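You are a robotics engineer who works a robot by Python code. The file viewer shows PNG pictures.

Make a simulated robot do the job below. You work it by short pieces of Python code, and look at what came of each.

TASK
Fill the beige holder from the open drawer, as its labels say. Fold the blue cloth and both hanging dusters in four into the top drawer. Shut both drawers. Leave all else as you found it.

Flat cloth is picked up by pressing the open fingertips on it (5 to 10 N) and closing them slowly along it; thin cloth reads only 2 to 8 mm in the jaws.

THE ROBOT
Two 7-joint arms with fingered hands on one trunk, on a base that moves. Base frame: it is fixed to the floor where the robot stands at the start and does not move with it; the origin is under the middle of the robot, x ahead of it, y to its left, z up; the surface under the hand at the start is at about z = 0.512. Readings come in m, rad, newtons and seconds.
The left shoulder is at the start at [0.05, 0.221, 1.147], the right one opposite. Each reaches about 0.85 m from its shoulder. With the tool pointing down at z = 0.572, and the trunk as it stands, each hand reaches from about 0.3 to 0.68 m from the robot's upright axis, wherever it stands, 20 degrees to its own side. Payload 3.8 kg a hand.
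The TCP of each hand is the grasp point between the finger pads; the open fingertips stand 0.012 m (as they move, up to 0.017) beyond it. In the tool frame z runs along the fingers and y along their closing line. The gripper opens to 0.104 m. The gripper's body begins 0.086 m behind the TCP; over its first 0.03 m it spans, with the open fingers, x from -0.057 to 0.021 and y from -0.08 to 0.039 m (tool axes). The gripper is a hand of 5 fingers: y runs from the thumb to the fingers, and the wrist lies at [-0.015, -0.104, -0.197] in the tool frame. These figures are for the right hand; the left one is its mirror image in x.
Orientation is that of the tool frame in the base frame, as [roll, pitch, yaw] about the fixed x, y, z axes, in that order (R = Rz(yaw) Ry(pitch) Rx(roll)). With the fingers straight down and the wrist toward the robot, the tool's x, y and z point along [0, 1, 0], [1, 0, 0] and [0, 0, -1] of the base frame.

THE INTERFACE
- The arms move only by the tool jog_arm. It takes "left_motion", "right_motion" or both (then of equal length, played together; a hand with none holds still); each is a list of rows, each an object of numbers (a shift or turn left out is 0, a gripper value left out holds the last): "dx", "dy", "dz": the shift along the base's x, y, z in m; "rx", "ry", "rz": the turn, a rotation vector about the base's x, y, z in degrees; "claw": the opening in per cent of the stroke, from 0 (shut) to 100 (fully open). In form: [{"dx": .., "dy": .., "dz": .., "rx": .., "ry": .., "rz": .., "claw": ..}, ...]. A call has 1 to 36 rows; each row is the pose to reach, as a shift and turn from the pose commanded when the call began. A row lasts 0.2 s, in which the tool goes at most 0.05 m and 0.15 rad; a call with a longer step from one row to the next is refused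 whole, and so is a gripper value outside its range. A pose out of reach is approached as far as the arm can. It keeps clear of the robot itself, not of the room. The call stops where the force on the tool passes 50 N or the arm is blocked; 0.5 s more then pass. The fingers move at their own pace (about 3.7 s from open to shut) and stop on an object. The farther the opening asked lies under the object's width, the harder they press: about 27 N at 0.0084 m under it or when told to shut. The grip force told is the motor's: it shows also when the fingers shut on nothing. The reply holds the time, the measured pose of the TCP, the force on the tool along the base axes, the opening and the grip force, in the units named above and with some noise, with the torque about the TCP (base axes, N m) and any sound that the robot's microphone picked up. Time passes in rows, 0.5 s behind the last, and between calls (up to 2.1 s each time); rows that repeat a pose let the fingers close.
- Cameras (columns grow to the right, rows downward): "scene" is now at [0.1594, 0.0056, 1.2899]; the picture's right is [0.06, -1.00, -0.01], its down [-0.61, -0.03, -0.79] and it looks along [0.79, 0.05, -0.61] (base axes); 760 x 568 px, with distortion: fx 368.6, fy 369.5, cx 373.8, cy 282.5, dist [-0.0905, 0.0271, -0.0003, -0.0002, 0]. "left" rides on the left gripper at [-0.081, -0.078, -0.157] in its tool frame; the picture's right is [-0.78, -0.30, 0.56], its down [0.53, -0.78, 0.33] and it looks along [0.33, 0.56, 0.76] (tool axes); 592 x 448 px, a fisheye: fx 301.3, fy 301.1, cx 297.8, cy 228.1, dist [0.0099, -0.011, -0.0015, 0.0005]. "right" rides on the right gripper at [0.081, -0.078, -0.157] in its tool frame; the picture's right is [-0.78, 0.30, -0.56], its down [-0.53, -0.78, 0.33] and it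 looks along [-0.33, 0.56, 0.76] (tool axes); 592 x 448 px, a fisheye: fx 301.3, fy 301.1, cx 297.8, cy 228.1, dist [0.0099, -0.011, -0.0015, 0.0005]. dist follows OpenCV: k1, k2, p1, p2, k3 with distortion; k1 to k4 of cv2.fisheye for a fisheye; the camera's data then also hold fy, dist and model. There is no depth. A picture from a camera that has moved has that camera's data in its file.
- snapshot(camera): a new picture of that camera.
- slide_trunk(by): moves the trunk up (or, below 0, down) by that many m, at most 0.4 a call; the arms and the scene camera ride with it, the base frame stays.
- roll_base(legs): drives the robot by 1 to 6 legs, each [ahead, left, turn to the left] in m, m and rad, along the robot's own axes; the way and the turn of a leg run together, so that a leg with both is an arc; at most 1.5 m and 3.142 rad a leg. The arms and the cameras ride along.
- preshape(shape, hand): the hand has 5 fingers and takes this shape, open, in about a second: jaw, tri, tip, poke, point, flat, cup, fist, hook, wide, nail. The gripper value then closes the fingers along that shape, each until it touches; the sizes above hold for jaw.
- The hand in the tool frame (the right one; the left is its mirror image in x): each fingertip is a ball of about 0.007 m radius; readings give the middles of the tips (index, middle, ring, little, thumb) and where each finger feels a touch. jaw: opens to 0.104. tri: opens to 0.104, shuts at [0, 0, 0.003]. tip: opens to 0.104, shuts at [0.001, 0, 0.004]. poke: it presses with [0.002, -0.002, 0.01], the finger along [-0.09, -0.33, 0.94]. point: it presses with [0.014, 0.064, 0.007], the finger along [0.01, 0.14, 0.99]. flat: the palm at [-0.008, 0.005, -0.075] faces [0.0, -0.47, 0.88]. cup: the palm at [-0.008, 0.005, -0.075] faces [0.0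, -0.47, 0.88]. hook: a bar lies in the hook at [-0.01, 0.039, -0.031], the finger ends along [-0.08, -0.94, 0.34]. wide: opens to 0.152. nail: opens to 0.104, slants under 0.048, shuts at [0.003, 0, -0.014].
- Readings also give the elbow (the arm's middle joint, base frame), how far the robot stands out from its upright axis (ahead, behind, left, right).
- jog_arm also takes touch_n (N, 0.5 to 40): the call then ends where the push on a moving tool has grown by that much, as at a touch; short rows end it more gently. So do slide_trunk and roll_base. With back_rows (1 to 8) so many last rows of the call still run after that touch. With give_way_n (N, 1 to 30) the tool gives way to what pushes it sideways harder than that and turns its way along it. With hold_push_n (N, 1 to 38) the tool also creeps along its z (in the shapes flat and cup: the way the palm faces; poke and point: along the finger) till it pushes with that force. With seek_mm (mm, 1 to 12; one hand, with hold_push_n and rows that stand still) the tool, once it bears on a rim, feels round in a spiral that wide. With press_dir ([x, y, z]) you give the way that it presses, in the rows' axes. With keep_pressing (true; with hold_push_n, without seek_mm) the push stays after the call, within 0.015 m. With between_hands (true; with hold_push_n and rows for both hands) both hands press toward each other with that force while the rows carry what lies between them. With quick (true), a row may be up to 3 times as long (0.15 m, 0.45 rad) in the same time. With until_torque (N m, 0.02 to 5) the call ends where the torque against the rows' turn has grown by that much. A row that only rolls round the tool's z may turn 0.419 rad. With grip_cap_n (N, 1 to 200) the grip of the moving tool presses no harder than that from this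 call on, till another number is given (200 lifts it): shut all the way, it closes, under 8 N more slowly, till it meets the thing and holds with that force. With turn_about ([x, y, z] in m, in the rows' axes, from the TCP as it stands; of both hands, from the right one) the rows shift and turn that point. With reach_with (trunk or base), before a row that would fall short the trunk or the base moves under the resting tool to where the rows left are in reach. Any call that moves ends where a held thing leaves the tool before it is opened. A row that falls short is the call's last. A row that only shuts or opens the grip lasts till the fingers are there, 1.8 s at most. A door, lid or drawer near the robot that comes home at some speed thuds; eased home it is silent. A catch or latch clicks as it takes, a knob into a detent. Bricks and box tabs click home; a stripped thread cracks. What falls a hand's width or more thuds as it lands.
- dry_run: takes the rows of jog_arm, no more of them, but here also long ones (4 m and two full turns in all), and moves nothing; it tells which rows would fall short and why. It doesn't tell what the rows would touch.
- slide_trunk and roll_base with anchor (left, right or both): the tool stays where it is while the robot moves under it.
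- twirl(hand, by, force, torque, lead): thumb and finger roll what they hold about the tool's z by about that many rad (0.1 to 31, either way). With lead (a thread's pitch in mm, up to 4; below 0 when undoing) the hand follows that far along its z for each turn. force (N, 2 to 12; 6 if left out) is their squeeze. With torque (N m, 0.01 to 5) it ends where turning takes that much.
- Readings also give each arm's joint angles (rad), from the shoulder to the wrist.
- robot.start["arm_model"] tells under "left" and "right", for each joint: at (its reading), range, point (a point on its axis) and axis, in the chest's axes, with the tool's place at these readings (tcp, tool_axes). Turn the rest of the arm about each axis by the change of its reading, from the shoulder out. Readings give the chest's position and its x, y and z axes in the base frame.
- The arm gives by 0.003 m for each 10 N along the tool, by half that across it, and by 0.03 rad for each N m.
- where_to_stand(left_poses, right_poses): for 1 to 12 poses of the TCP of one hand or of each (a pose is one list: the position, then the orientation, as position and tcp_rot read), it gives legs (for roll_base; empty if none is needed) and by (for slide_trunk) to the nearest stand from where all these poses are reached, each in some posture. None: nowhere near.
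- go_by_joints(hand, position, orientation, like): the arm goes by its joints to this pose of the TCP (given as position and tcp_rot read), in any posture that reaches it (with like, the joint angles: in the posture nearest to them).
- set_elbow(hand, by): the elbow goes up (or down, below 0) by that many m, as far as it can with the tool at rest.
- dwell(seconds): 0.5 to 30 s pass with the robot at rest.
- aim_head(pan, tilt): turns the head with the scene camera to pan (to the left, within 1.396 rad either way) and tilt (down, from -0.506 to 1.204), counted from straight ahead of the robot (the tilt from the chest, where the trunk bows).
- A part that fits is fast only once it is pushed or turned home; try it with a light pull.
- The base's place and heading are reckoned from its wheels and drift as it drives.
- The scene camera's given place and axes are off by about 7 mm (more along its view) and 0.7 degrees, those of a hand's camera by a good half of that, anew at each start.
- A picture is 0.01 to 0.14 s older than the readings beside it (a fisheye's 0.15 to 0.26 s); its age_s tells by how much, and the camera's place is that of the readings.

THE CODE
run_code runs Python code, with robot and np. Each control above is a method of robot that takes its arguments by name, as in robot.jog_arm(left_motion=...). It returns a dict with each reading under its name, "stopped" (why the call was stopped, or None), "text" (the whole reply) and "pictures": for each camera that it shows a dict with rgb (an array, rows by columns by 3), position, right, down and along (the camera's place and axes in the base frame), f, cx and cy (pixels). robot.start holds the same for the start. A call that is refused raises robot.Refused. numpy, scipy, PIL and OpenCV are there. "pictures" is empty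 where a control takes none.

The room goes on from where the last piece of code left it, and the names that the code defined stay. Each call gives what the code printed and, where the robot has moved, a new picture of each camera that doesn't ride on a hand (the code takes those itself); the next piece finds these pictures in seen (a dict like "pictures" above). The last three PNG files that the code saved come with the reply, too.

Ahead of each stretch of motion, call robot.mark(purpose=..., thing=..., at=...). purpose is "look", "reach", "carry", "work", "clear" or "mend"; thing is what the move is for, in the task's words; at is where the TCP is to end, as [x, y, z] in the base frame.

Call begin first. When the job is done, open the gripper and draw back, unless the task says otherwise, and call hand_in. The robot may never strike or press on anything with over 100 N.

Request:
begin()

```text
The code runs in /workdir/runs/start0.
time: 0.0
left_position: [0.4886, 0.1225, 0.8805]
left_tcp_rot: [3.138, -0.003, 1.576]
left_wrist_force: [0.0, 0.0, 0.0]
left_torque: [0.0, 0.0, 0.0]
left_grip_width: 0.1036
left_grip_force: 0.0
left_shape: jaw
left_fingertips: [[-0.0058, 0.0588, 0.0027], [0.0108, 0.0593, 0.004], [0.0287, 0.0589, 0.0007], [0.0427, 0.0576, -0.0195], [0.0001, -0.0584, 0.0015]]
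left_joint angles: [0.766, 0.691, -0.778, 2.142, 0.449, -1.602, 0.93]
left_elbow: [0.2071, 0.391, 0.9671]
right_position: [0.5128, -0.3389, 0.9106]
right_tcp_rot: [-3.135, -0.003, 1.569]
right_wrist_force: [0.0, 0.0, 0.0]
right_torque: [0.0, 0.0, 0.0]
right_grip_width: 0.1037
right_grip_force: 0.0
right_shape: jaw
right_fingertips: [[0.0054, 0.0575, 0.0027], [-0.0119, 0.0587, 0.0049], [-0.0276, 0.0587, 0.0003], [-0.0431, 0.0566, -0.0189], [-0.0006, -0.0592, 0.0014]]
right_joint angles: [-0.464, 1.894, 0.365, 2.005, 1.213, -0.726, 0.857]
right_elbow: [0.131, -0.4948, 1.2159]
trunk travel left (down, up): [-0.225, 0.231]
robot x, y, heading: [-0.0024, -0.0012, -0.007]
stands out: [0.59, 0.32, 0.46, 0.57]
chest position: [0.0109, -0.0001, 1.1526]
chest axes: [[0.9901, 0.0, -0.1405], [0.0, 1.0, 0.0001], [0.1405, -0.0001, 0.9901]]
head pan, tilt: [0.058, 0.511]
at 0 s; pictures: scene
```

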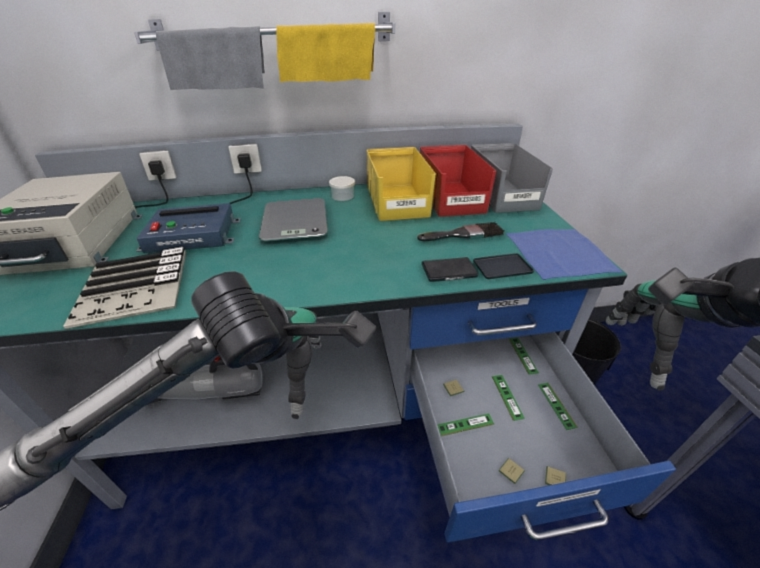

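```python
import numpy as np, cv2, os, json
from PIL import Image
print(robot.start.keys())
print(robot.start['arm_model'])
p=robot.start['pictures']['scene']
print({k:v for k,v in p.items() if k!='rgb'})
print(os.getcwd(), os.listdir('.'))
print([m for m in dir(robot) if not m.startswith('_')])
def up(rgb,box,s,name):
    x0,y0,x1,y1=box
    im=Image.fromarray(rgb[y0:y1,x0:x1]).resize((int((x1-x0)*s),int((y1-y0)*s)),Image.BICUBIC); im.save(name)
up(p['rgb'],(40,220,240,340),5,'a.png')
up(p['rgb'],(400,280,690,550),4,'b.png')
for c in ['left','right']:
    r=robot.snapshot(camera=c)
    print(r.keys())
    q=r['pictures'][c]; print({k:v for k,v in q.items() if k!='rgb'})
    globals()['h_'+c]=q
Image.fromarray(np.hstack([h_left['rgb'],h_right['rgb']])).save('c.png')
```

```text
dict_keys(['stopped', 'text', 'time', 'left_position', 'left_tcp_rot', 'left_wrist_force', 'left_torque', 'left_grip_width', 'left_grip_force', 'left_shape', 'left_fingertips', 'left_joint angles', 'left_elbow', 'right_position', 'right_tcp_rot', 'right_wrist_force', 'right_torque', 'right_grip_width', 'right_grip_force', 'right_shape', 'right_fingertips', 'right_joint angles', 'right_elbow', 'trunk travel left (down, up)', 'robot x, y, heading', 'stands out', 'chest position', 'chest axes', 'head pan, tilt', 'pictures', 'arm_model'])
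{'left': {'at': [0.76637, 0.69063, -0.77824, 2.14187, 0.4482, -1.60221, 0.92956], 'range': [[-1.15192, 2.96706], [-0.40143, 2.56563], [-2.56563, 2.56563], [0.03491, 2.51327], [-2.86234, 2.86234], [-2.00713, 2.00713], [-3.00197, 3.00197]], 'point': [[0.0397, 0.1521, 0.0002], [0.0397, 0.2212, 0.0002], [0.0866, 0.277, -0.0484], [0.2202, 0.3912, -0.1568], [0.289, 0.3145, -0.1212], [0.379, 0.1361, -0.022], [0.4181, 0.1365, -0.0607]], 'axis': [[0.0, -1.0, 0.0001], [0.7203, 0.0, 0.6937], [-0.5347, -0.637, 0.5552], [-0.1909, -0.549, -0.8137], [-0.4036, 0.7996, -0.4447], [-0.5599, -0.6003, -0.5712], [-0.7106, -0.0067, 0.7036]], 'slides': [False, False, False, False, False, False, False], 'tcp': [0.5109, 0.1225, -0.2022], 'tool_axes': [[-0.0066, 1.0, 0.0029], [0.9895, 0.0061, 0.1441], [0.1441, 0.0038, -0.9896]]}, 'right': {'at': [-0.46443, 1.89333, 0.3653, 2.00486, 1.21213, -0.72623, 0.85748], 'range': [[-1.15192, 2.96706], [-0.40143, 2.56563], [-2.56563, 2.56563], [0.03491, 2.51327], [-2.86234, 2.86234], [-2.00713, 2.00713], [-3.00197, 3.00197]], 'point': [[0.0397, -0.152, 0.0002], [0.0397, -0.221, 0.0002], [0.0521, -0.3041, 0.0251], [0.1103, -0.4946, 0.0796], [0.2141, -0.466, 0.0623], [0.4005, -0.3542, 0.0124], [0.4392, -0.3541, -0.0266]], 'axis': [[0.0, -1.0, 0.0001], [-0.8942, 0.0, 0.4476], [0.1419, -0.9484, 0.2835], [0.0771, 0.2962, 0.952], [0.8357, 0.5016, -0.2237], [0.5363, -0.6571, 0.5297], [0.7037, 0.0015, -0.7105]], 'slides': [False, False, False, False, False, False, False], 'tcp': [0.5305, -0.3387, -0.1689], 'tool_axes': [[0.0015, 1.0, 0.0037], [0.9909, -0.002, 0.1344], [0.1344, 0.0034, -0.9909]]}}
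{'position': array([0.1594, 0.0056, 1.2899]), 'right': array([ 0.057 , -0.9983, -0.0081]), 'down': array([-0.6063, -0.0282, -0.7947]), 'along': array([ 0.7932,  0.0503, -0.6069]), 'f': 368.6, 'cx': 373.8, 'cy': 282.5, 'fy': 369.5, 'dist': array([-0.0905,  0.0271, -0.0003, -0.0002,  0.    ]), 'model': 'radial', 'age_s': 0.092}
/workdir/runs/start0 ['now.json', '.link', '.new', '.mark', '.shown', 'printed.txt', 'pics']
['Refused', 'start']
dict_keys(['stopped', 'text', 'taken', 'pictures'])
{'position': array([0.4109, 0.0399, 1.0382]), 'right': array([-0.2895, -0.775 , -0.5617]), 'down': array([-0.7779,  0.5324, -0.3336]), 'along': array([ 0.5576,  0.3405, -0.7571]), 'f': 301.3, 'cx': 297.8, 'cy': 228.1, 'fy': 301.1, 'dist': array([ 0.0099, -0.011 , -0.0015,  0.0005]), 'model': 'fisheye', 'age_s': 0.183}
dict_keys(['stopped', 'text', 'taken', 'pictures'])
{'position': array([ 0.4364, -0.2574,  1.0689]), 'right': array([ 0.2967, -0.7794,  0.5517]), 'down': array([-0.7802, -0.5311, -0.3305]), 'along': array([ 0.5506, -0.3324, -0.7657]), 'f': 301.3, 'cx': 297.8, 'cy': 228.1, 'fy': 301.1, 'dist': array([ 0.0099, -0.011 , -0.0015,  0.0005]), 'model': 'fisheye', 'age_s': 0.175}
at 0 s; pictures: a.png, b.png, c.png
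```

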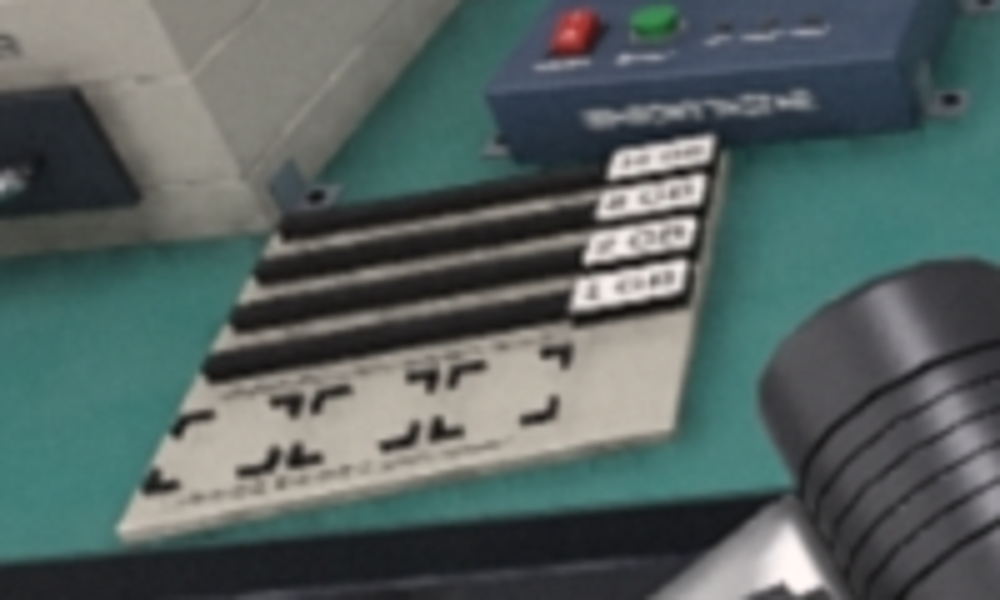

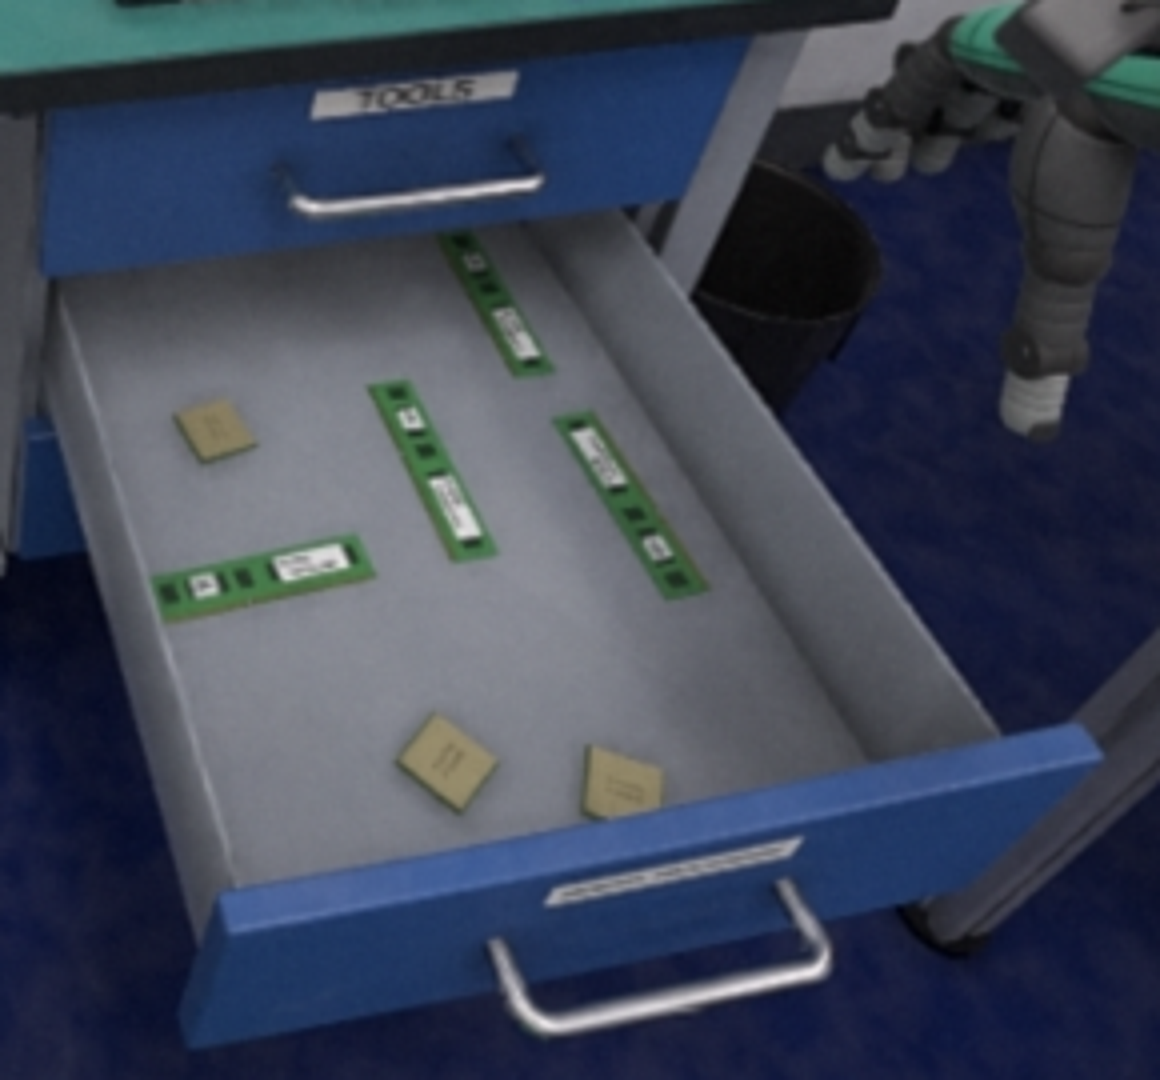

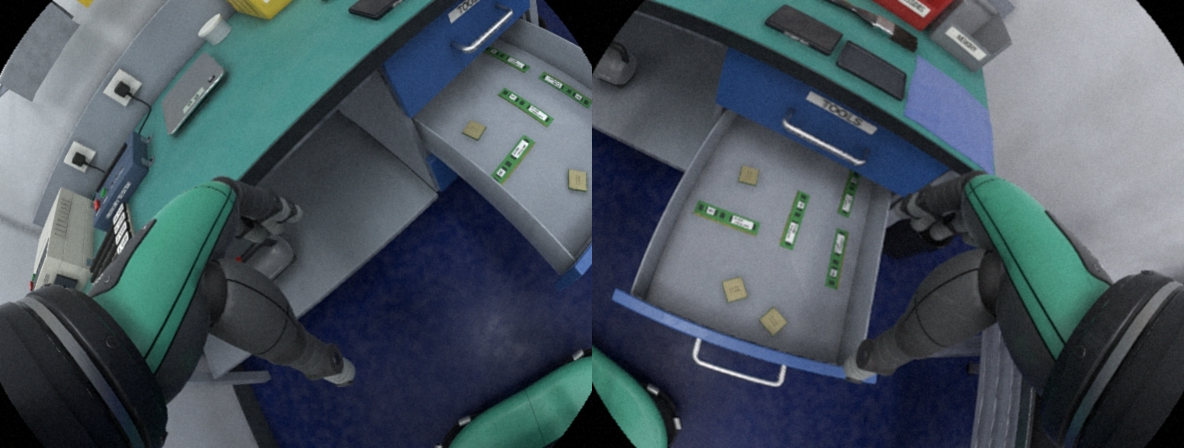

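```python
from scipy.spatial.transform import Rotation as Rot
np.set_printoptions(precision=4,suppress=True,linewidth=160)
def Kof(c): return np.array([[c['f'],0,c['cx']],[0,c['fy'],c['cy']],[0,0,1.]])
def Rof(c):
    M=np.array([c['right'],c['down'],c['along']]).T
    u,s,vt=np.linalg.svd(M); return u@vt
def ray(c,uv):
    uv=np.array(uv,float).reshape(-1,1,2)
    if c['model']=='fisheye':
        xy=(uv.reshape(-1,2)-[c['cx'],c['cy']])/[c['f'],c['fy']]
        td=np.linalg.norm(xy,axis=1); th=td.copy(); k=c['dist']
        for _ in range(20): th=td/(1+k[0]*th**2+k[1]*th**4+k[2]*th**6+k[3]*th**8)
        d=np.c_[xy/np.maximum(td,1e-9)[:,None]*np.sin(th)[:,None],np.cos(th)]
    else:
        xy=cv2.undistortPointsIter(uv,Kof(c),np.array(c['dist']),None,None,(3,50,1e-9)).reshape(-1,2)
        d=np.c_[xy,np.ones(len(xy))]
    d=d@Rof(c).T; d/=np.linalg.norm(d,axis=1)[:,None]
    return d if len(d)>1 else d[0]
def proj(c,P):
    P=np.array(P,float); sh=P.shape[:-1]; Q=(P.reshape(-1,3)-c['position'])@Rof(c); k=c['dist']
    if c['model']=='fisheye':
        r=np.linalg.norm(Q[:,:2],axis=1); th=np.arctan2(r,Q[:,2]); td=th*(1+k[0]*th**2+k[1]*th**4+k[2]*th**6+k[3]*th**8)
        xy=Q[:,:2]*(td/np.maximum(r,1e-9))[:,None]
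    else:
        z=np.maximum(Q[:,2],1e-3); x=Q[:,0]/z; y=Q[:,1]/z; r2=x*x+y*y; g=1+k[0]*r2+k[1]*r2**2+k[4]*r2**3
        xy=np.c_[x*g+2*k[2]*x*y+k[3]*(r2+2*x*x), y*g+k[2]*(r2+2*y*y)+2*k[3]*x*y]
    return (xy*[c['f'],c['fy']]+[c['cx'],c['cy']]).reshape(*sh,2)
def onz(c,uv,z):
    d=np.atleast_2d(ray(c,uv)); t=(z-c['position'][2])/d[:,2]; P=c['position']+d*t[:,None]
    return P if len(P)>1 else P[0]
def tri(*obs):
    A=np.zeros((3,3));b=np.zeros(3);L=[]
    for c,uv in obs:
        d=ray(c,uv);M=np.eye(3)-np.outer(d,d);A+=M;b+=M@c['position'];L.append((M,c['position']))
    P=np.linalg.solve(A,b); return P,[round(float(np.linalg.norm(M@(P-o))),4) for M,o in L]
def ortho(c,ctr,z,w,h,res=0.0005,yaw=0,grid=0.02,name=None):
    # top view: up = +x (rotated by yaw), right = -y
    W=int(w/res);H=int(h/res)
    ex=np.array([np.cos(yaw),np.sin(yaw)]);ey=np.array([-np.sin(yaw),np.cos(yaw)])
    u,v=np.meshgrid(np.arange(W),np.arange(H))
    XY=np.array(ctr[:2])+((H/2-v)*res)[...,None]*ex+((W/2-u)*res)[...,None]*ey
    uv=proj(c,np.dstack([XY,np.full((H,W),z)])).astype(np.float32)
    im=cv2.remap(c['rgb'],uv[...,0],uv[...,1],cv2.INTER_CUBIC)
    if name: Image.fromarray(im).save(name)
    def back(u,v): return np.r_[np.array(ctr[:2])+(H/2-v)*res*ex+(W/2-u)*res*ey,z]
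    return im,back
S0=robot.start['pictures']['scene']
for nm,s,r,l in [('cpuA',(454,387),(749-592,175),(474,130)),('cpuB',(512,470),(735-592,290),(578,180))]:
    print(nm,tri((S0,s),(h_right,r),(h_left,l)))
print('handle top L',tri((S0,(475,332)),(h_right,(785-592,125)),(h_left,(466,49))))
print('handle top R',tri((S0,(535,326)),(h_right,(862-592,163)),(h_left,(511,13))))
print('phone',tri((S0,(503,265)),(h_right,(871-592,70))))
print('scale',tri((S0,(293,232)),(h_left,(204,95))))
print('cup',tri((S0,(342,182)),(h_left,(208,25))))
print('lowhandle L',tri((S0,(535,536)),(h_right,(697-592,362))))
print('lowhandle R',tri((S0,(605,522)),(h_right,(781-592,383))))
print('front top L',tri((S0,(456,506)),(h_right,(613-592,294))))
print('front top R',tri((S0,(674,468)),(h_right,(877-592,380))))
```

```text
cpuA (array([ 0.7469, -0.1624,  0.5149]), [0.0034, 0.0013, 0.003])
cpuB (array([ 0.5336, -0.2608,  0.518 ]), [0.0019, 0.001, 0.0021])
handle top L (array([ 0.7512, -0.1866,  0.7071]), [0.0049, 0.0047, 0.0049])
handle top R (array([ 0.7724, -0.3245,  0.7095]), [0.0028, 0.0018, 0.0013])
phone (array([ 0.8587, -0.2456,  0.8104]), [0.0041, 0.0041])
scale (array([1.0238, 0.2624, 0.7985]), [0.0168, 0.0168])
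cup (array([1.168 , 0.1522, 0.8792]), [0.0063, 0.0063])
lowhandle L (array([ 0.3907, -0.2573,  0.5675]), [0.0004, 0.0004])
lowhandle R (array([ 0.4207, -0.397 ,  0.5547]), [0.0003, 0.0003])
front top L (array([ 0.4101, -0.1113,  0.6379]), [0.0002, 0.0002])
front top R (array([ 0.4839, -0.519 ,  0.6362]), [0.0001, 0.0001])
at 0 s; pictures: none, as the robot has not moved
```

```python
def gridimg(im,back,step=0.1,name='a.png',ctr=None):
    Image.fromarray(im).save(name)
YAW=np.radians(10.2)
im,back=ortho(S0,(0.95,0.2),0.80,2.0,0.9,res=0.00125,yaw=YAW,name='a.png')
print(back(0,0),back(800,360),back(1600,720))
im,back=ortho(S0,(0.63,-0.28),0.514,0.6,0.6,res=0.0007,yaw=YAW)
im2,back=ortho(h_right,(0.63,-0.28),0.514,0.6,0.6,res=0.0007,yaw=YAW)
Image.fromarray(np.hstack([im,im2])).save('b.png')
up(S0['rgb'],(120,0,420,110),5,'c.png')
for uv in [(0,337),(200,320),(400,299),(626,277),(66,326),(175,307),(185,249),(95,263)]: print(uv,onz(S0,uv,0.80))
```

```text
[1.2158 1.2639 0.8   ] [0.95 0.2  0.8 ] [ 0.6842 -0.8639  0.8   ]
(0, 337) [0.5886 0.7723 0.8   ]
(200, 320) [0.6618 0.3828 0.8   ]
(400, 299) [ 0.7462 -0.0112  0.8   ]
(626, 277) [ 0.8472 -0.5332  0.8   ]
(66, 326) [0.627  0.6563 0.8   ]
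(175, 307) [0.6969 0.4538 0.8   ]
(185, 249) [0.9184 0.5394 0.8   ]
(95, 263) [0.8471 0.7477 0.8   ]
at 0 s; pictures: a.png, b.png, c.png
```

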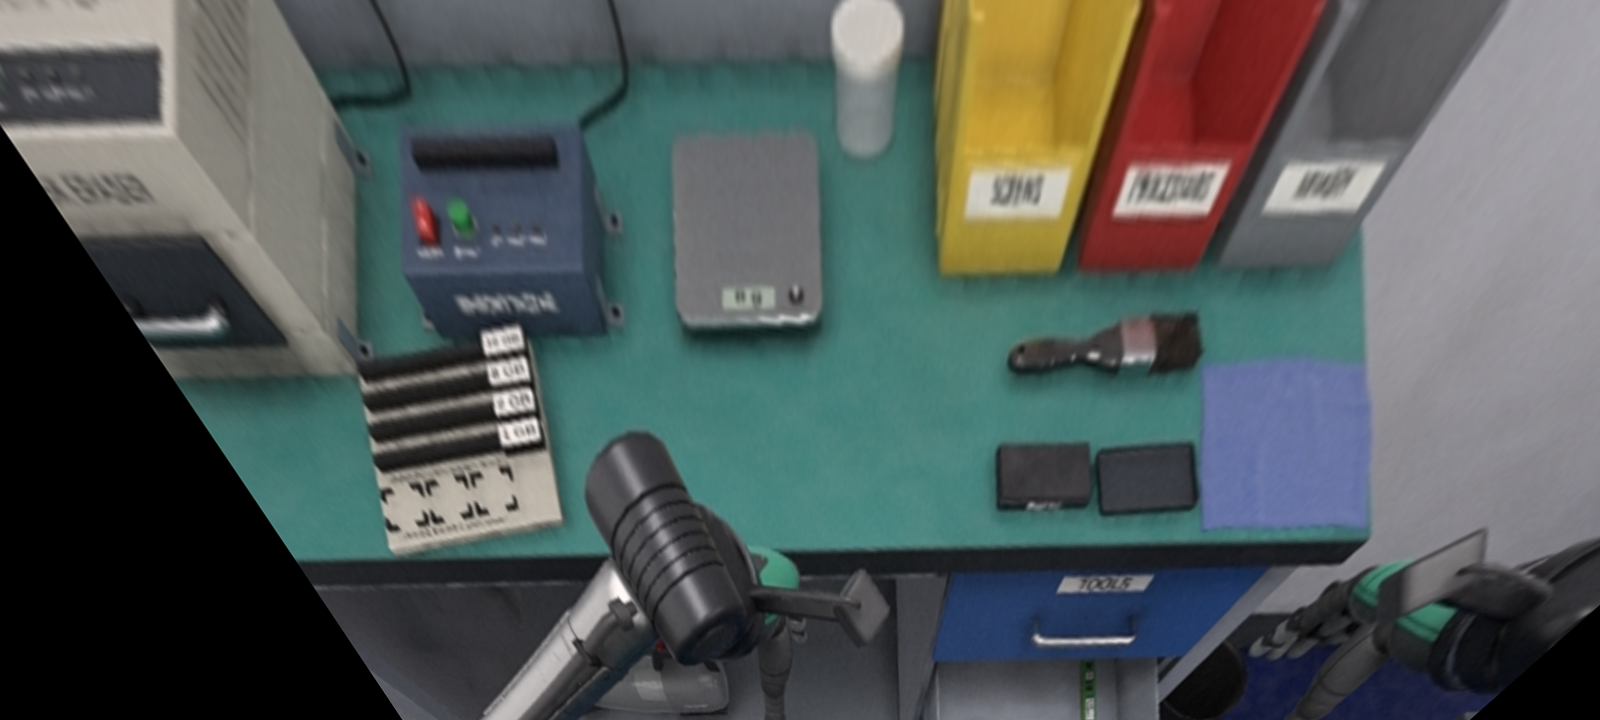

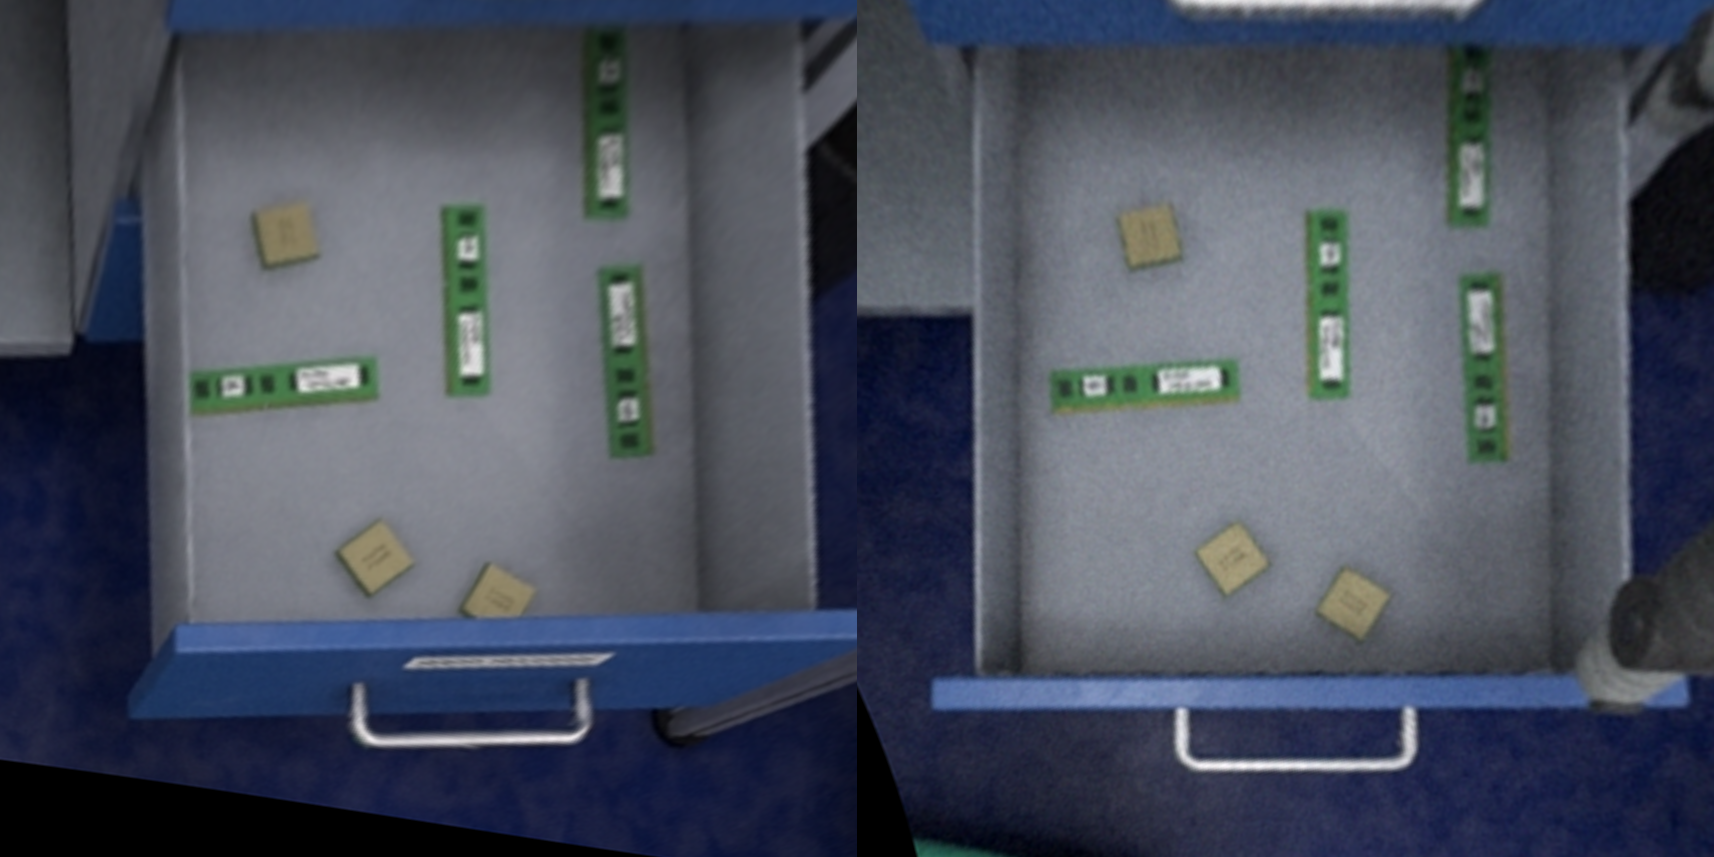

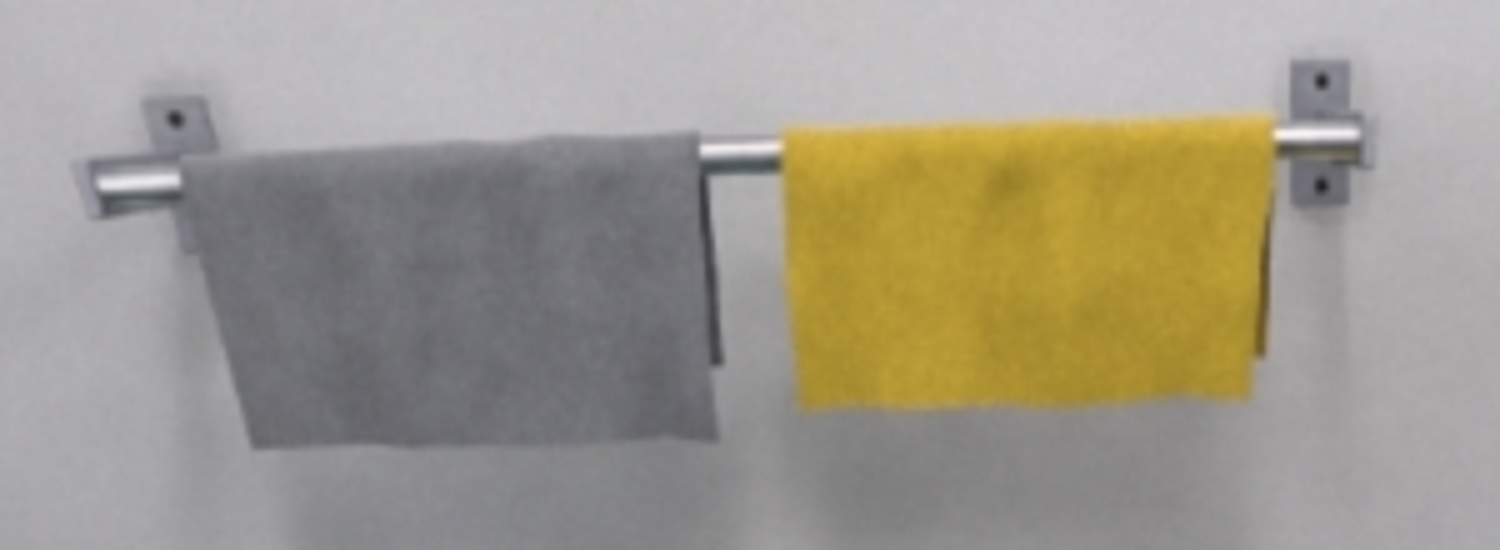

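```python
robot.mark(purpose="look",thing="floor between the robot and the open drawer",at=[0.5128,-0.3389,0.9106])
r=robot.aim_head(pan=0.0,tilt=1.15)
print(r['text'])
```

```text
time: 1.4
left_position: [0.4885, 0.1225, 0.8805]
left_tcp_rot: [3.138, -0.003, 1.576]
left_wrist_force: [0.0, 0.3, 0.0]
left_torque: [-0.04, 0.01, -0.02]
left_grip_width: 0.1036
left_grip_force: 0.1
left_shape: jaw
left_fingertips: [[-0.0058, 0.0588, 0.0027], [0.0108, 0.0593, 0.004], [0.0287, 0.0589, 0.0007], [0.0427, 0.0576, -0.0195], [0.0001, -0.0584, 0.0015]]
left_joint angles: [0.766, 0.691, -0.778, 2.142, 0.449, -1.602, 0.93]
left_elbow: [0.2071, 0.391, 0.9671]
right_position: [0.5128, -0.3389, 0.9106]
right_tcp_rot: [-3.135, -0.003, 1.569]
right_wrist_force: [-0.2, -0.2, 0.1]
right_torque: [0.02, -0.02, 0.02]
right_grip_width: 0.1037
right_grip_force: 0.0
right_shape: jaw
right_fingertips: [[0.0054, 0.0575, 0.0027], [-0.0119, 0.0587, 0.0049], [-0.0276, 0.0587, 0.0003], [-0.0431, 0.0566, -0.0189], [-0.0006, -0.0592, 0.0014]]
right_joint angles: [-0.464, 1.894, 0.365, 2.005, 1.213, -0.726, 0.857]
right_elbow: [0.131, -0.4948, 1.2159]
trunk travel left (down, up): [-0.225, 0.231]
robot x, y, heading: [-0.0024, -0.0012, -0.007]
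stands out: [0.59, 0.32, 0.46, 0.57]
chest position: [0.0109, -0.0001, 1.1526]
chest axes: [[0.9901, 0.0, -0.1405], [0.0, 1.0, 0.0001], [0.1405, -0.0001, 0.9901]]
head pan, tilt: [0.0, 1.148]
at 1 s; pictures: scene
```

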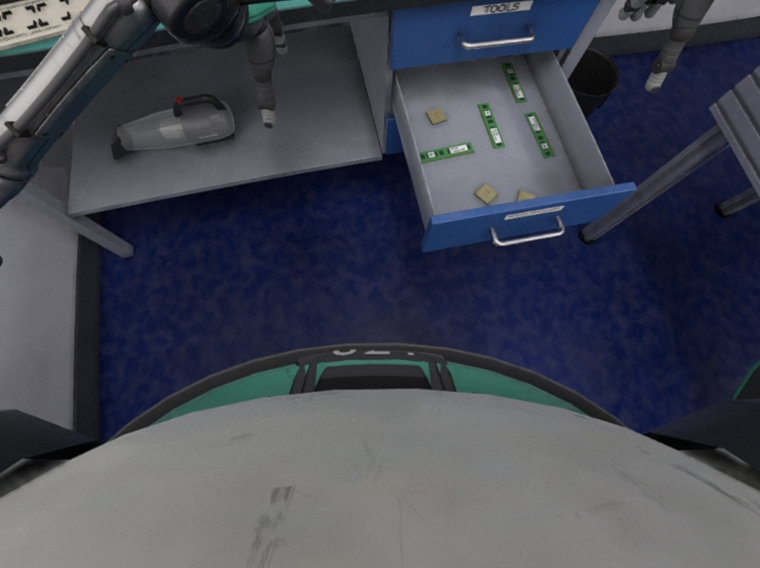

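```python
S1=seen['scene']; print(S1['position'],S1['along'])
YAW=np.radians(10.9)
def B(P,yaw=None):
    yaw=YAW if yaw is None else yaw
    P=np.array(P,float); c,s=np.cos(yaw),np.sin(yaw); Q=P.copy(); Q[...,0]=c*P[...,0]+s*P[...,1]; Q[...,1]=-s*P[...,0]+c*P[...,1]; return Q
def Wd(P,yaw=None): return B(P,-(YAW if yaw is None else yaw))
for nm,uv in [('leg',(128,254)),('wall1',(100,250)),('wall2',(100,420)),('standleg',(587,240)),('standleg2',(722,213)),('backwall',(700,40)),('cab',(387,153)),('floor limit',(370,343))]:
    P=onz(S1,uv,0); print(nm,P,B(P))
for z in (0.1,0.15,0.2,0.25):
    print(z,B(onz(S1,[(70,214),(381,159)],z)))
print('shelf corner',tri((S1,(381,159)),(h_left,(437,194))))
print('stand corner', ray(S1,(711,108)))
P=onz(S1,(711,108),0.8);print(P,B(P))
for nm,uv in [('cpuA',(436,116)),('cpuB',(487,194)),('r1',(447,153)),('r2',(491,126)),('r3',(539,135)),('r4',(514,83))]:
    P=onz(S1,uv,0.514); print(nm,P,B(P))
def Rdown(yaw): return Rot.from_euler('xyz',[np.pi,0,np.pi/2+yaw])
def pose(P,R): return list(map(float,np.r_[P,R.as_euler('xyz')]))
print(robot.where_to_stand(right_poses=[pose([0.747,-0.162,0.515],Rdown(0)),pose([0.53,-0.26,0.515],Rdown(0)),pose([0.83,-0.38,0.515],Rdown(0))],left_poses=[pose([0.87,0.63,0.84],Rdown(0.3)),pose([0.68,0.6,0.81],Rdown(0.3))]))
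print(robot.where_to_stand(right_poses=[pose([0.747,-0.162,0.515],Rdown(0)),pose([0.53,-0.26,0.515],Rdown(0)),pose([0.83,-0.38,0.515],Rdown(0))]))
print(robot.where_to_stand(left_poses=[pose([0.87,0.63,0.84],Rdown(0.3)),pose([0.68,0.6,0.81],Rdown(0.3))]))
```

```text
[ 0.1176 -0.0001  1.2423] [ 0.2776 -0.0002 -0.9607]
leg [0.5873 0.9163 0.    ] [0.75   0.7887 0.    ]
wall1 [0.6043 1.0326 0.    ] [0.7886 0.8997 0.    ]
wall2 [0.0016 0.9111 0.    ] [0.1739 0.8943 0.    ]
standleg [ 0.6412 -0.7989  0.    ] [ 0.4785 -0.9057  0.    ]
standleg2 [ 0.763  -1.3892  0.    ] [ 0.4865 -1.5084  0.    ]
backwall [ 1.6739 -1.5549  0.    ] [ 1.3497 -1.8434  0.    ]
cab [ 1.0078 -0.0529  0.    ] [ 0.9796 -0.2425  0.    ]
floor limit [0.2656 0.0125 0.    ] [ 0.2632 -0.0379  0.    ]
0.1 [[ 0.9001  0.9448  0.1   ]
 [ 0.8891 -0.1983  0.1   ]]
0.15 [[ 0.8658  0.9024  0.15  ]
 [ 0.8552 -0.1906  0.15  ]]
0.2 [[ 0.8314  0.8601  0.2   ]
 [ 0.8213 -0.1829  0.2   ]]
0.25 [[ 0.7971  0.8178  0.25  ]
 [ 0.7875 -0.1752  0.25  ]]
shelf corner (array([ 0.7834, -0.0326,  0.2942]), [0.0122, 0.0122])
stand corner [ 0.5124 -0.66   -0.5494]
[ 0.5301 -0.5314  0.8   ] [ 0.4201 -0.6221  0.8   ]
cpuA [ 0.7463 -0.1511  0.514 ] [ 0.7043 -0.2895  0.514 ]
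cpuB [ 0.5339 -0.2542  0.514 ] [ 0.4762 -0.3505  0.514 ]
r1 [ 0.6406 -0.1707  0.514 ] [ 0.5967 -0.2887  0.514 ]
r2 [ 0.7194 -0.283   0.514 ] [ 0.6529 -0.4139  0.514 ]
r3 [ 0.6965 -0.3984  0.514 ] [ 0.6086 -0.5229  0.514 ]
r4 [ 0.8552 -0.3577  0.514 ] [ 0.7721 -0.5129  0.514 ]
{'stopped': None, 'text': 'legs: [[0.3, 0.15, 0.0]]\nby: -0.2', 'legs': [[0.3, 0.15, 0.0]], 'by': -0.2, 'pictures': {}}
{'stopped': None, 'text': 'legs: [[0.15, -0.15, 0.0]]\nby: -0.2', 'legs': [[0.15, -0.15, 0.0]], 'by': -0.2, 'pictures': {}}
{'stopped': None, 'text': 'legs: [[0.3, 0.15, 0.0]]\nby: 0.0', 'legs': [[0.3, 0.15, 0.0]], 'by': 0.0, 'pictures': {}}
at 1 s; pictures: scene
```

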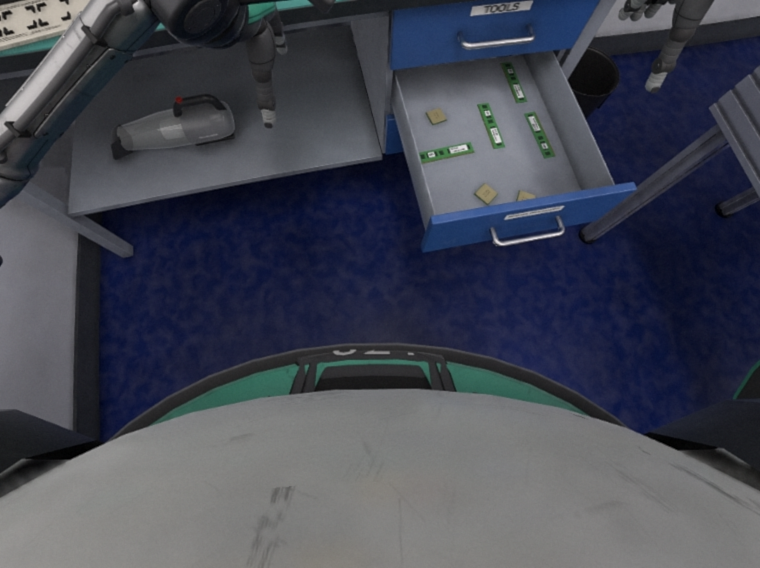

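```python
AM=robot.start['arm_model']
from scipy.optimize import least_squares
def rodr(a,t):
    K=np.array([[0,-a[2],a[1]],[a[2],0,-a[0]],[-a[1],a[0],0]]); return np.eye(3)+np.sin(t)*K+(1-np.cos(t))*K@K
_M={h:dict(at=np.array(AM[h]['at']),pt=np.array(AM[h]['point']),ax=np.array(AM[h]['axis'])/np.linalg.norm(AM[h]['axis'],axis=1)[:,None],tcp=np.array(AM[h]['tcp']),R=Rot.from_matrix(np.array(AM[h]['tool_axes']).T).as_matrix(),rg=np.array(AM[h]['range'])) for h in AM}
def fk(h,q,full=False):
    m=_M[h];R=np.eye(3);t=np.zeros(3);pts=[];axs=[]
    for i in range(7):
        pts.append(R@m['pt'][i]+t);axs.append(R@m['ax'][i])
        Ri=rodr(m['ax'][i],q[i]-m['at'][i]); t=t+R@(m['pt'][i]-Ri@m['pt'][i]); R=R@Ri
    p=R@m['tcp']+t; Rt=R@m['R']
    return (p,Rt,np.array(pts),np.array(axs)) if full else (p,Rt)
def ik(h,p,R,q0,it=80,mg=0.05):
    m=_M[h];q=np.array(q0,float);lo=m['rg'][:,0]+mg;hi=m['rg'][:,1]-mg
    for k in range(it):
        pp,RR,pts,axs=fk(h,q,True)
        e=np.r_[p-pp,0.3*Rot.from_matrix(R@RR.T).as_rotvec()]
        if np.linalg.norm(e)<2e-4: break
        J=np.vstack([np.cross(axs,pp-pts).T,0.3*axs.T]); w=np.ones(7)
        for _ in range(3):
            Jw=J*w; dq=w*(Jw.T@np.linalg.solve(Jw@Jw.T+4e-4*np.eye(6),e))
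            bad=((q<=lo+1e-6)&(dq<0))|((q>=hi-1e-6)&(dq>0))
            if not bad.any(): break
            w[bad]=0
        q=np.clip(q+dq*min(1,0.3/max(np.abs(dq).max(),1e-9)),lo,hi)
    return q,np.linalg.norm(e)
for h in AM:
    m=_M[h]; print(h,np.linalg.norm(m['pt'][3]-m['pt'][1]),np.linalg.norm(m['pt'][5]-m['pt'][3]),m['R'].T@(m['pt'][5]-m['tcp']))
def cand(st,hd,Pb,yawb,tilt=None):
    # pose given in bench frame, as seen from a robot standing at st with heading hd (bench frame)
    P=B(np.array(Pb)-[st[0],st[1],0],hd); return pose(P,Rdown(np.radians(yawb)-hd))
RP=[((0.597,-0.334,0.515),0),((0.608,-0.414,0.515),-90),((0.564,-0.523,0.515),-90),((0.704,-0.29,0.515),10),((0.476,-0.35,0.515),-45),((0.445,-0.435,0.515),-30),((0.66,-0.513,0.515),-90)]
RH=[((0.79,0.43,0.815),99),((0.775,0.55,0.815),99)]
LP=[((0.96,0.47,0.84),9),((0.85,0.48,0.84),9),((0.85,0.48,0.95),9)]
for st in [(0.30,0.12),(0.38,0.14),(0.42,0.16),(0.38,0.2)]:
  for hd in [0,-15,-30]:
    h=np.radians(hd)
    a=robot.where_to_stand(right_poses=[cand(st,h,*x) for x in RP])
    b=robot.where_to_stand(left_poses=[cand(st,h,*x) for x in LP])
    c=robot.where_to_stand(right_poses=[cand(st,h,*x) for x in RH])
    print(st,hd,a['legs'],a['by'],'|',b['legs'],b['by'],'|',c['legs'],c['by'])
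```

```text
left 0.29347785265672094 0.32933947531384694 [ 0.015  -0.1045 -0.1973]
right 0.2935058432127033 0.32930842685846956 [-0.015  -0.1044 -0.1972]
(0.3, 0.12) 0 [] -0.2 | [] -0.1 | [[0.225, 0.15, 0.0]] 0.0
(0.3, 0.12) -15 [[0.075, 0.0, 0.0]] -0.1 | [] 0.0 | [[0.225, 0.225, 0.0]] 0.0
(0.3, 0.12) -30 [] -0.2 | [] 0.0 | [[0.15, 0.3, 0.0], [0.0, 0.0, 0.262]] 0.0
(0.38, 0.14) 0 [] -0.1 | [] 0.0 | [[0.15, 0.15, 0.0]] 0.0
(0.38, 0.14) -15 [] -0.1 | [] 0.0 | [[0.075, 0.225, 0.0]] 0.0
(0.38, 0.14) -30 [] -0.2 | [] 0.0 | [[0.0, 0.225, 0.0], [0.0, 0.0, 0.262]] 0.0
(0.42, 0.16) 0 [] -0.1 | [] 0.0 | [[0.15, 0.075, 0.0]] 0.0
(0.42, 0.16) -15 [] -0.1 | [] 0.1 | [[0.075, 0.15, 0.0]] 0.0
(0.42, 0.16) -30 [] -0.2 | [] 0.1 | [[0.0, 0.225, 0.0]] 0.0
(0.38, 0.2) 0 [] -0.2 | [] 0.0 | [[0.15, 0.075, 0.0]] 0.0
(0.38, 0.2) -15 [] -0.2 | [] 0.0 | [[0.075, 0.15, 0.0]] 0.0
(0.38, 0.2) -30 [] -0.2 | [] 0.1 | [[0.0, 0.225, 0.0]] 0.0
at 1 s; pictures: scene
```

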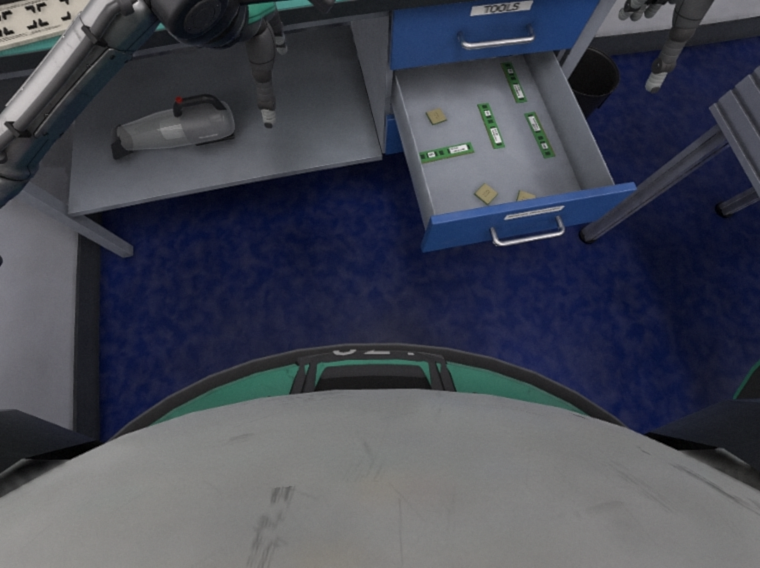

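```python
ST={}
def upd(r):
    for k,v in r.items():
        if k not in('pictures','text'): ST[k]=v
    return r
upd(robot.start); upd(r)
def leg_to(xy,hd):
    x,y,h=ST['robot x, y, heading']; d=B([xy[0]-x,xy[1]-y],h); t=hd-h
    if abs(t)<1e-4: return [float(d[0]),float(d[1]),0.0]
    V=np.array([[np.sin(t),-(1-np.cos(t))],[1-np.cos(t),np.sin(t)]])/t
    v=np.linalg.solve(V,d); return [float(v[0]),float(v[1]),float(t)]
def brief(r,hs=('left','right')):
    print('t',r.get('time'),'stopped:',r.get('stopped'))
    for h in hs:
        if h+'_position' in r: print(' ',h,'B',B(r[h+'_position']),'rot',np.array(r[h+'_tcp_rot']),'F',r[h+'_wrist_force'],'w',r[h+'_grip_width'],'gf',r[h+'_grip_force'],'elb',B(r[h+'_elbow']),'q',r[h+'_joint angles'])
    known=set(robot.start.keys())
    ex={k:v for k,v in r.items() if k not in known}
    if ex: print('  extra',ex)
tgt=Wd([0.37,0.17]); L=leg_to(tgt,YAW); print(tgt,L)
robot.mark(purpose="reach",thing="beige holder and open drawer",at=list(map(float,Wd([0.86,0.29,0.88]))))
r=upd(robot.roll_base(legs=[L])); print(r['text'])
robot.mark(purpose="look",thing="labels of the beige holder",at=list(map(float,r['left_position'])))
r=upd(robot.aim_head(pan=0.3,tilt=0.75))
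```

```text
[0.3312 0.2369] [0.35453798827280847, 0.20691503540251321, 0.19724088846738194]
time: 4.9
left_position: [0.7758, 0.4457, 0.8812]
left_tcp_rot: [3.137, -0.005, 1.77]
left_wrist_force: [0.1, -0.1, 0.2]
left_torque: [0.0, 0.02, 0.0]
left_grip_width: 0.1036
left_grip_force: 0.0
left_shape: jaw
left_fingertips: [[-0.0058, 0.0588, 0.0027], [0.0108, 0.0593, 0.004], [0.0287, 0.0589, 0.0007], [0.0427, 0.0576, -0.0195], [0.0001, -0.0584, 0.0015]]
left_joint angles: [0.766, 0.691, -0.778, 2.142, 0.449, -1.602, 0.93]
left_elbow: [0.449, 0.6571, 0.9671]
right_position: [0.8876, -0.0021, 0.911]
right_tcp_rot: [-3.136, -0.004, 1.761]
right_wrist_force: [0.1, -0.5, 0.6]
right_torque: [0.05, 0.04, 0.03]
right_grip_width: 0.1037
right_grip_force: 0.1
right_shape: jaw
right_fingertips: [[0.0054, 0.0575, 0.0027], [-0.0119, 0.0587, 0.0049], [-0.0276, 0.0587, 0.0003], [-0.0431, 0.0566, -0.0189], [-0.0006, -0.0592, 0.0014]]
right_joint angles: [-0.466, 1.895, 0.367, 2.004, 1.213, -0.726, 0.859]
right_elbow: [0.5438, -0.227, 1.2161]
trunk travel left (down, up): [-0.226, 0.231]
robot x, y, heading: [0.3204, 0.2297, 0.19]
stands out: [0.59, 0.39, 0.46, 0.57]
chest position: [0.3299, 0.2339, 1.153]
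chest axes: [[0.972, 0.1893, -0.1391], [-0.191, 0.9816, 0.0009], [0.1367, 0.0257, 0.9903]]
head pan, tilt: [0.0, 1.148]
at 6 s; pictures: scene
```

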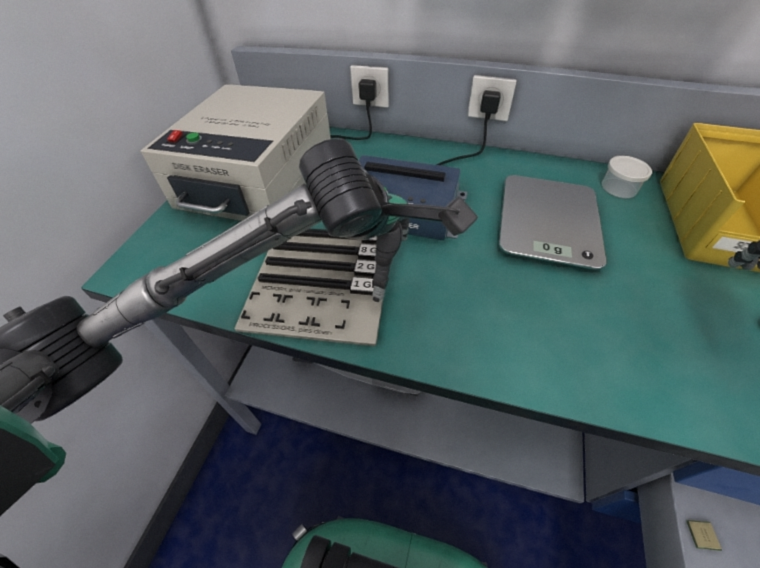

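```python
def snap(cam,n=1):
    ps=[robot.snapshot(camera=cam)['pictures'][cam] for _ in range(n)]
    c=dict(ps[-1]); c['rgb']=np.clip(np.mean([p['rgb'].astype(float) for p in ps],0)+.5,0,255).astype(np.uint8)
    c['position']=np.mean([p['position'] for p in ps],0)
    return c
def sharp(im,s=2.0,a=1.2):
    f=im.astype(np.float32); return np.clip(f+a*(f-cv2.GaussianBlur(f,(0,0),s)),0,255).astype(np.uint8)
S2=snap('scene',8); L2=snap('left',4); R2=snap('right',4)
im,back=ortho(S2,Wd([0.84,0.49]),0.808,0.32,0.32,res=0.0003,yaw=YAW+np.radians(9))
Image.fromarray(sharp(im,4)).save('a.png')
Image.fromarray(np.hstack([L2['rgb'],R2['rgb']])).save('b.png')
for a,b in [((66,325),(235,331)),((175,305),(376,343))]:
    P,e=tri((S0,a),(S2,b)); print(P,B(P),e)
P,e=tri((S0,(315,231)),(S2,(588,254))); print(P,B(P),e)
```

```text
[0.593  0.6037 0.8392] [0.6965 0.4806 0.8392] [0.0024, 0.0024]
[0.6647 0.4193 0.838 ] [0.732  0.2861 0.838 ] [0.0045, 0.0045]
[0.9354 0.1933 0.8544] [0.955  0.0129 0.8544] [0.006, 0.006]
at 6 s; pictures: a.png, b.png
```

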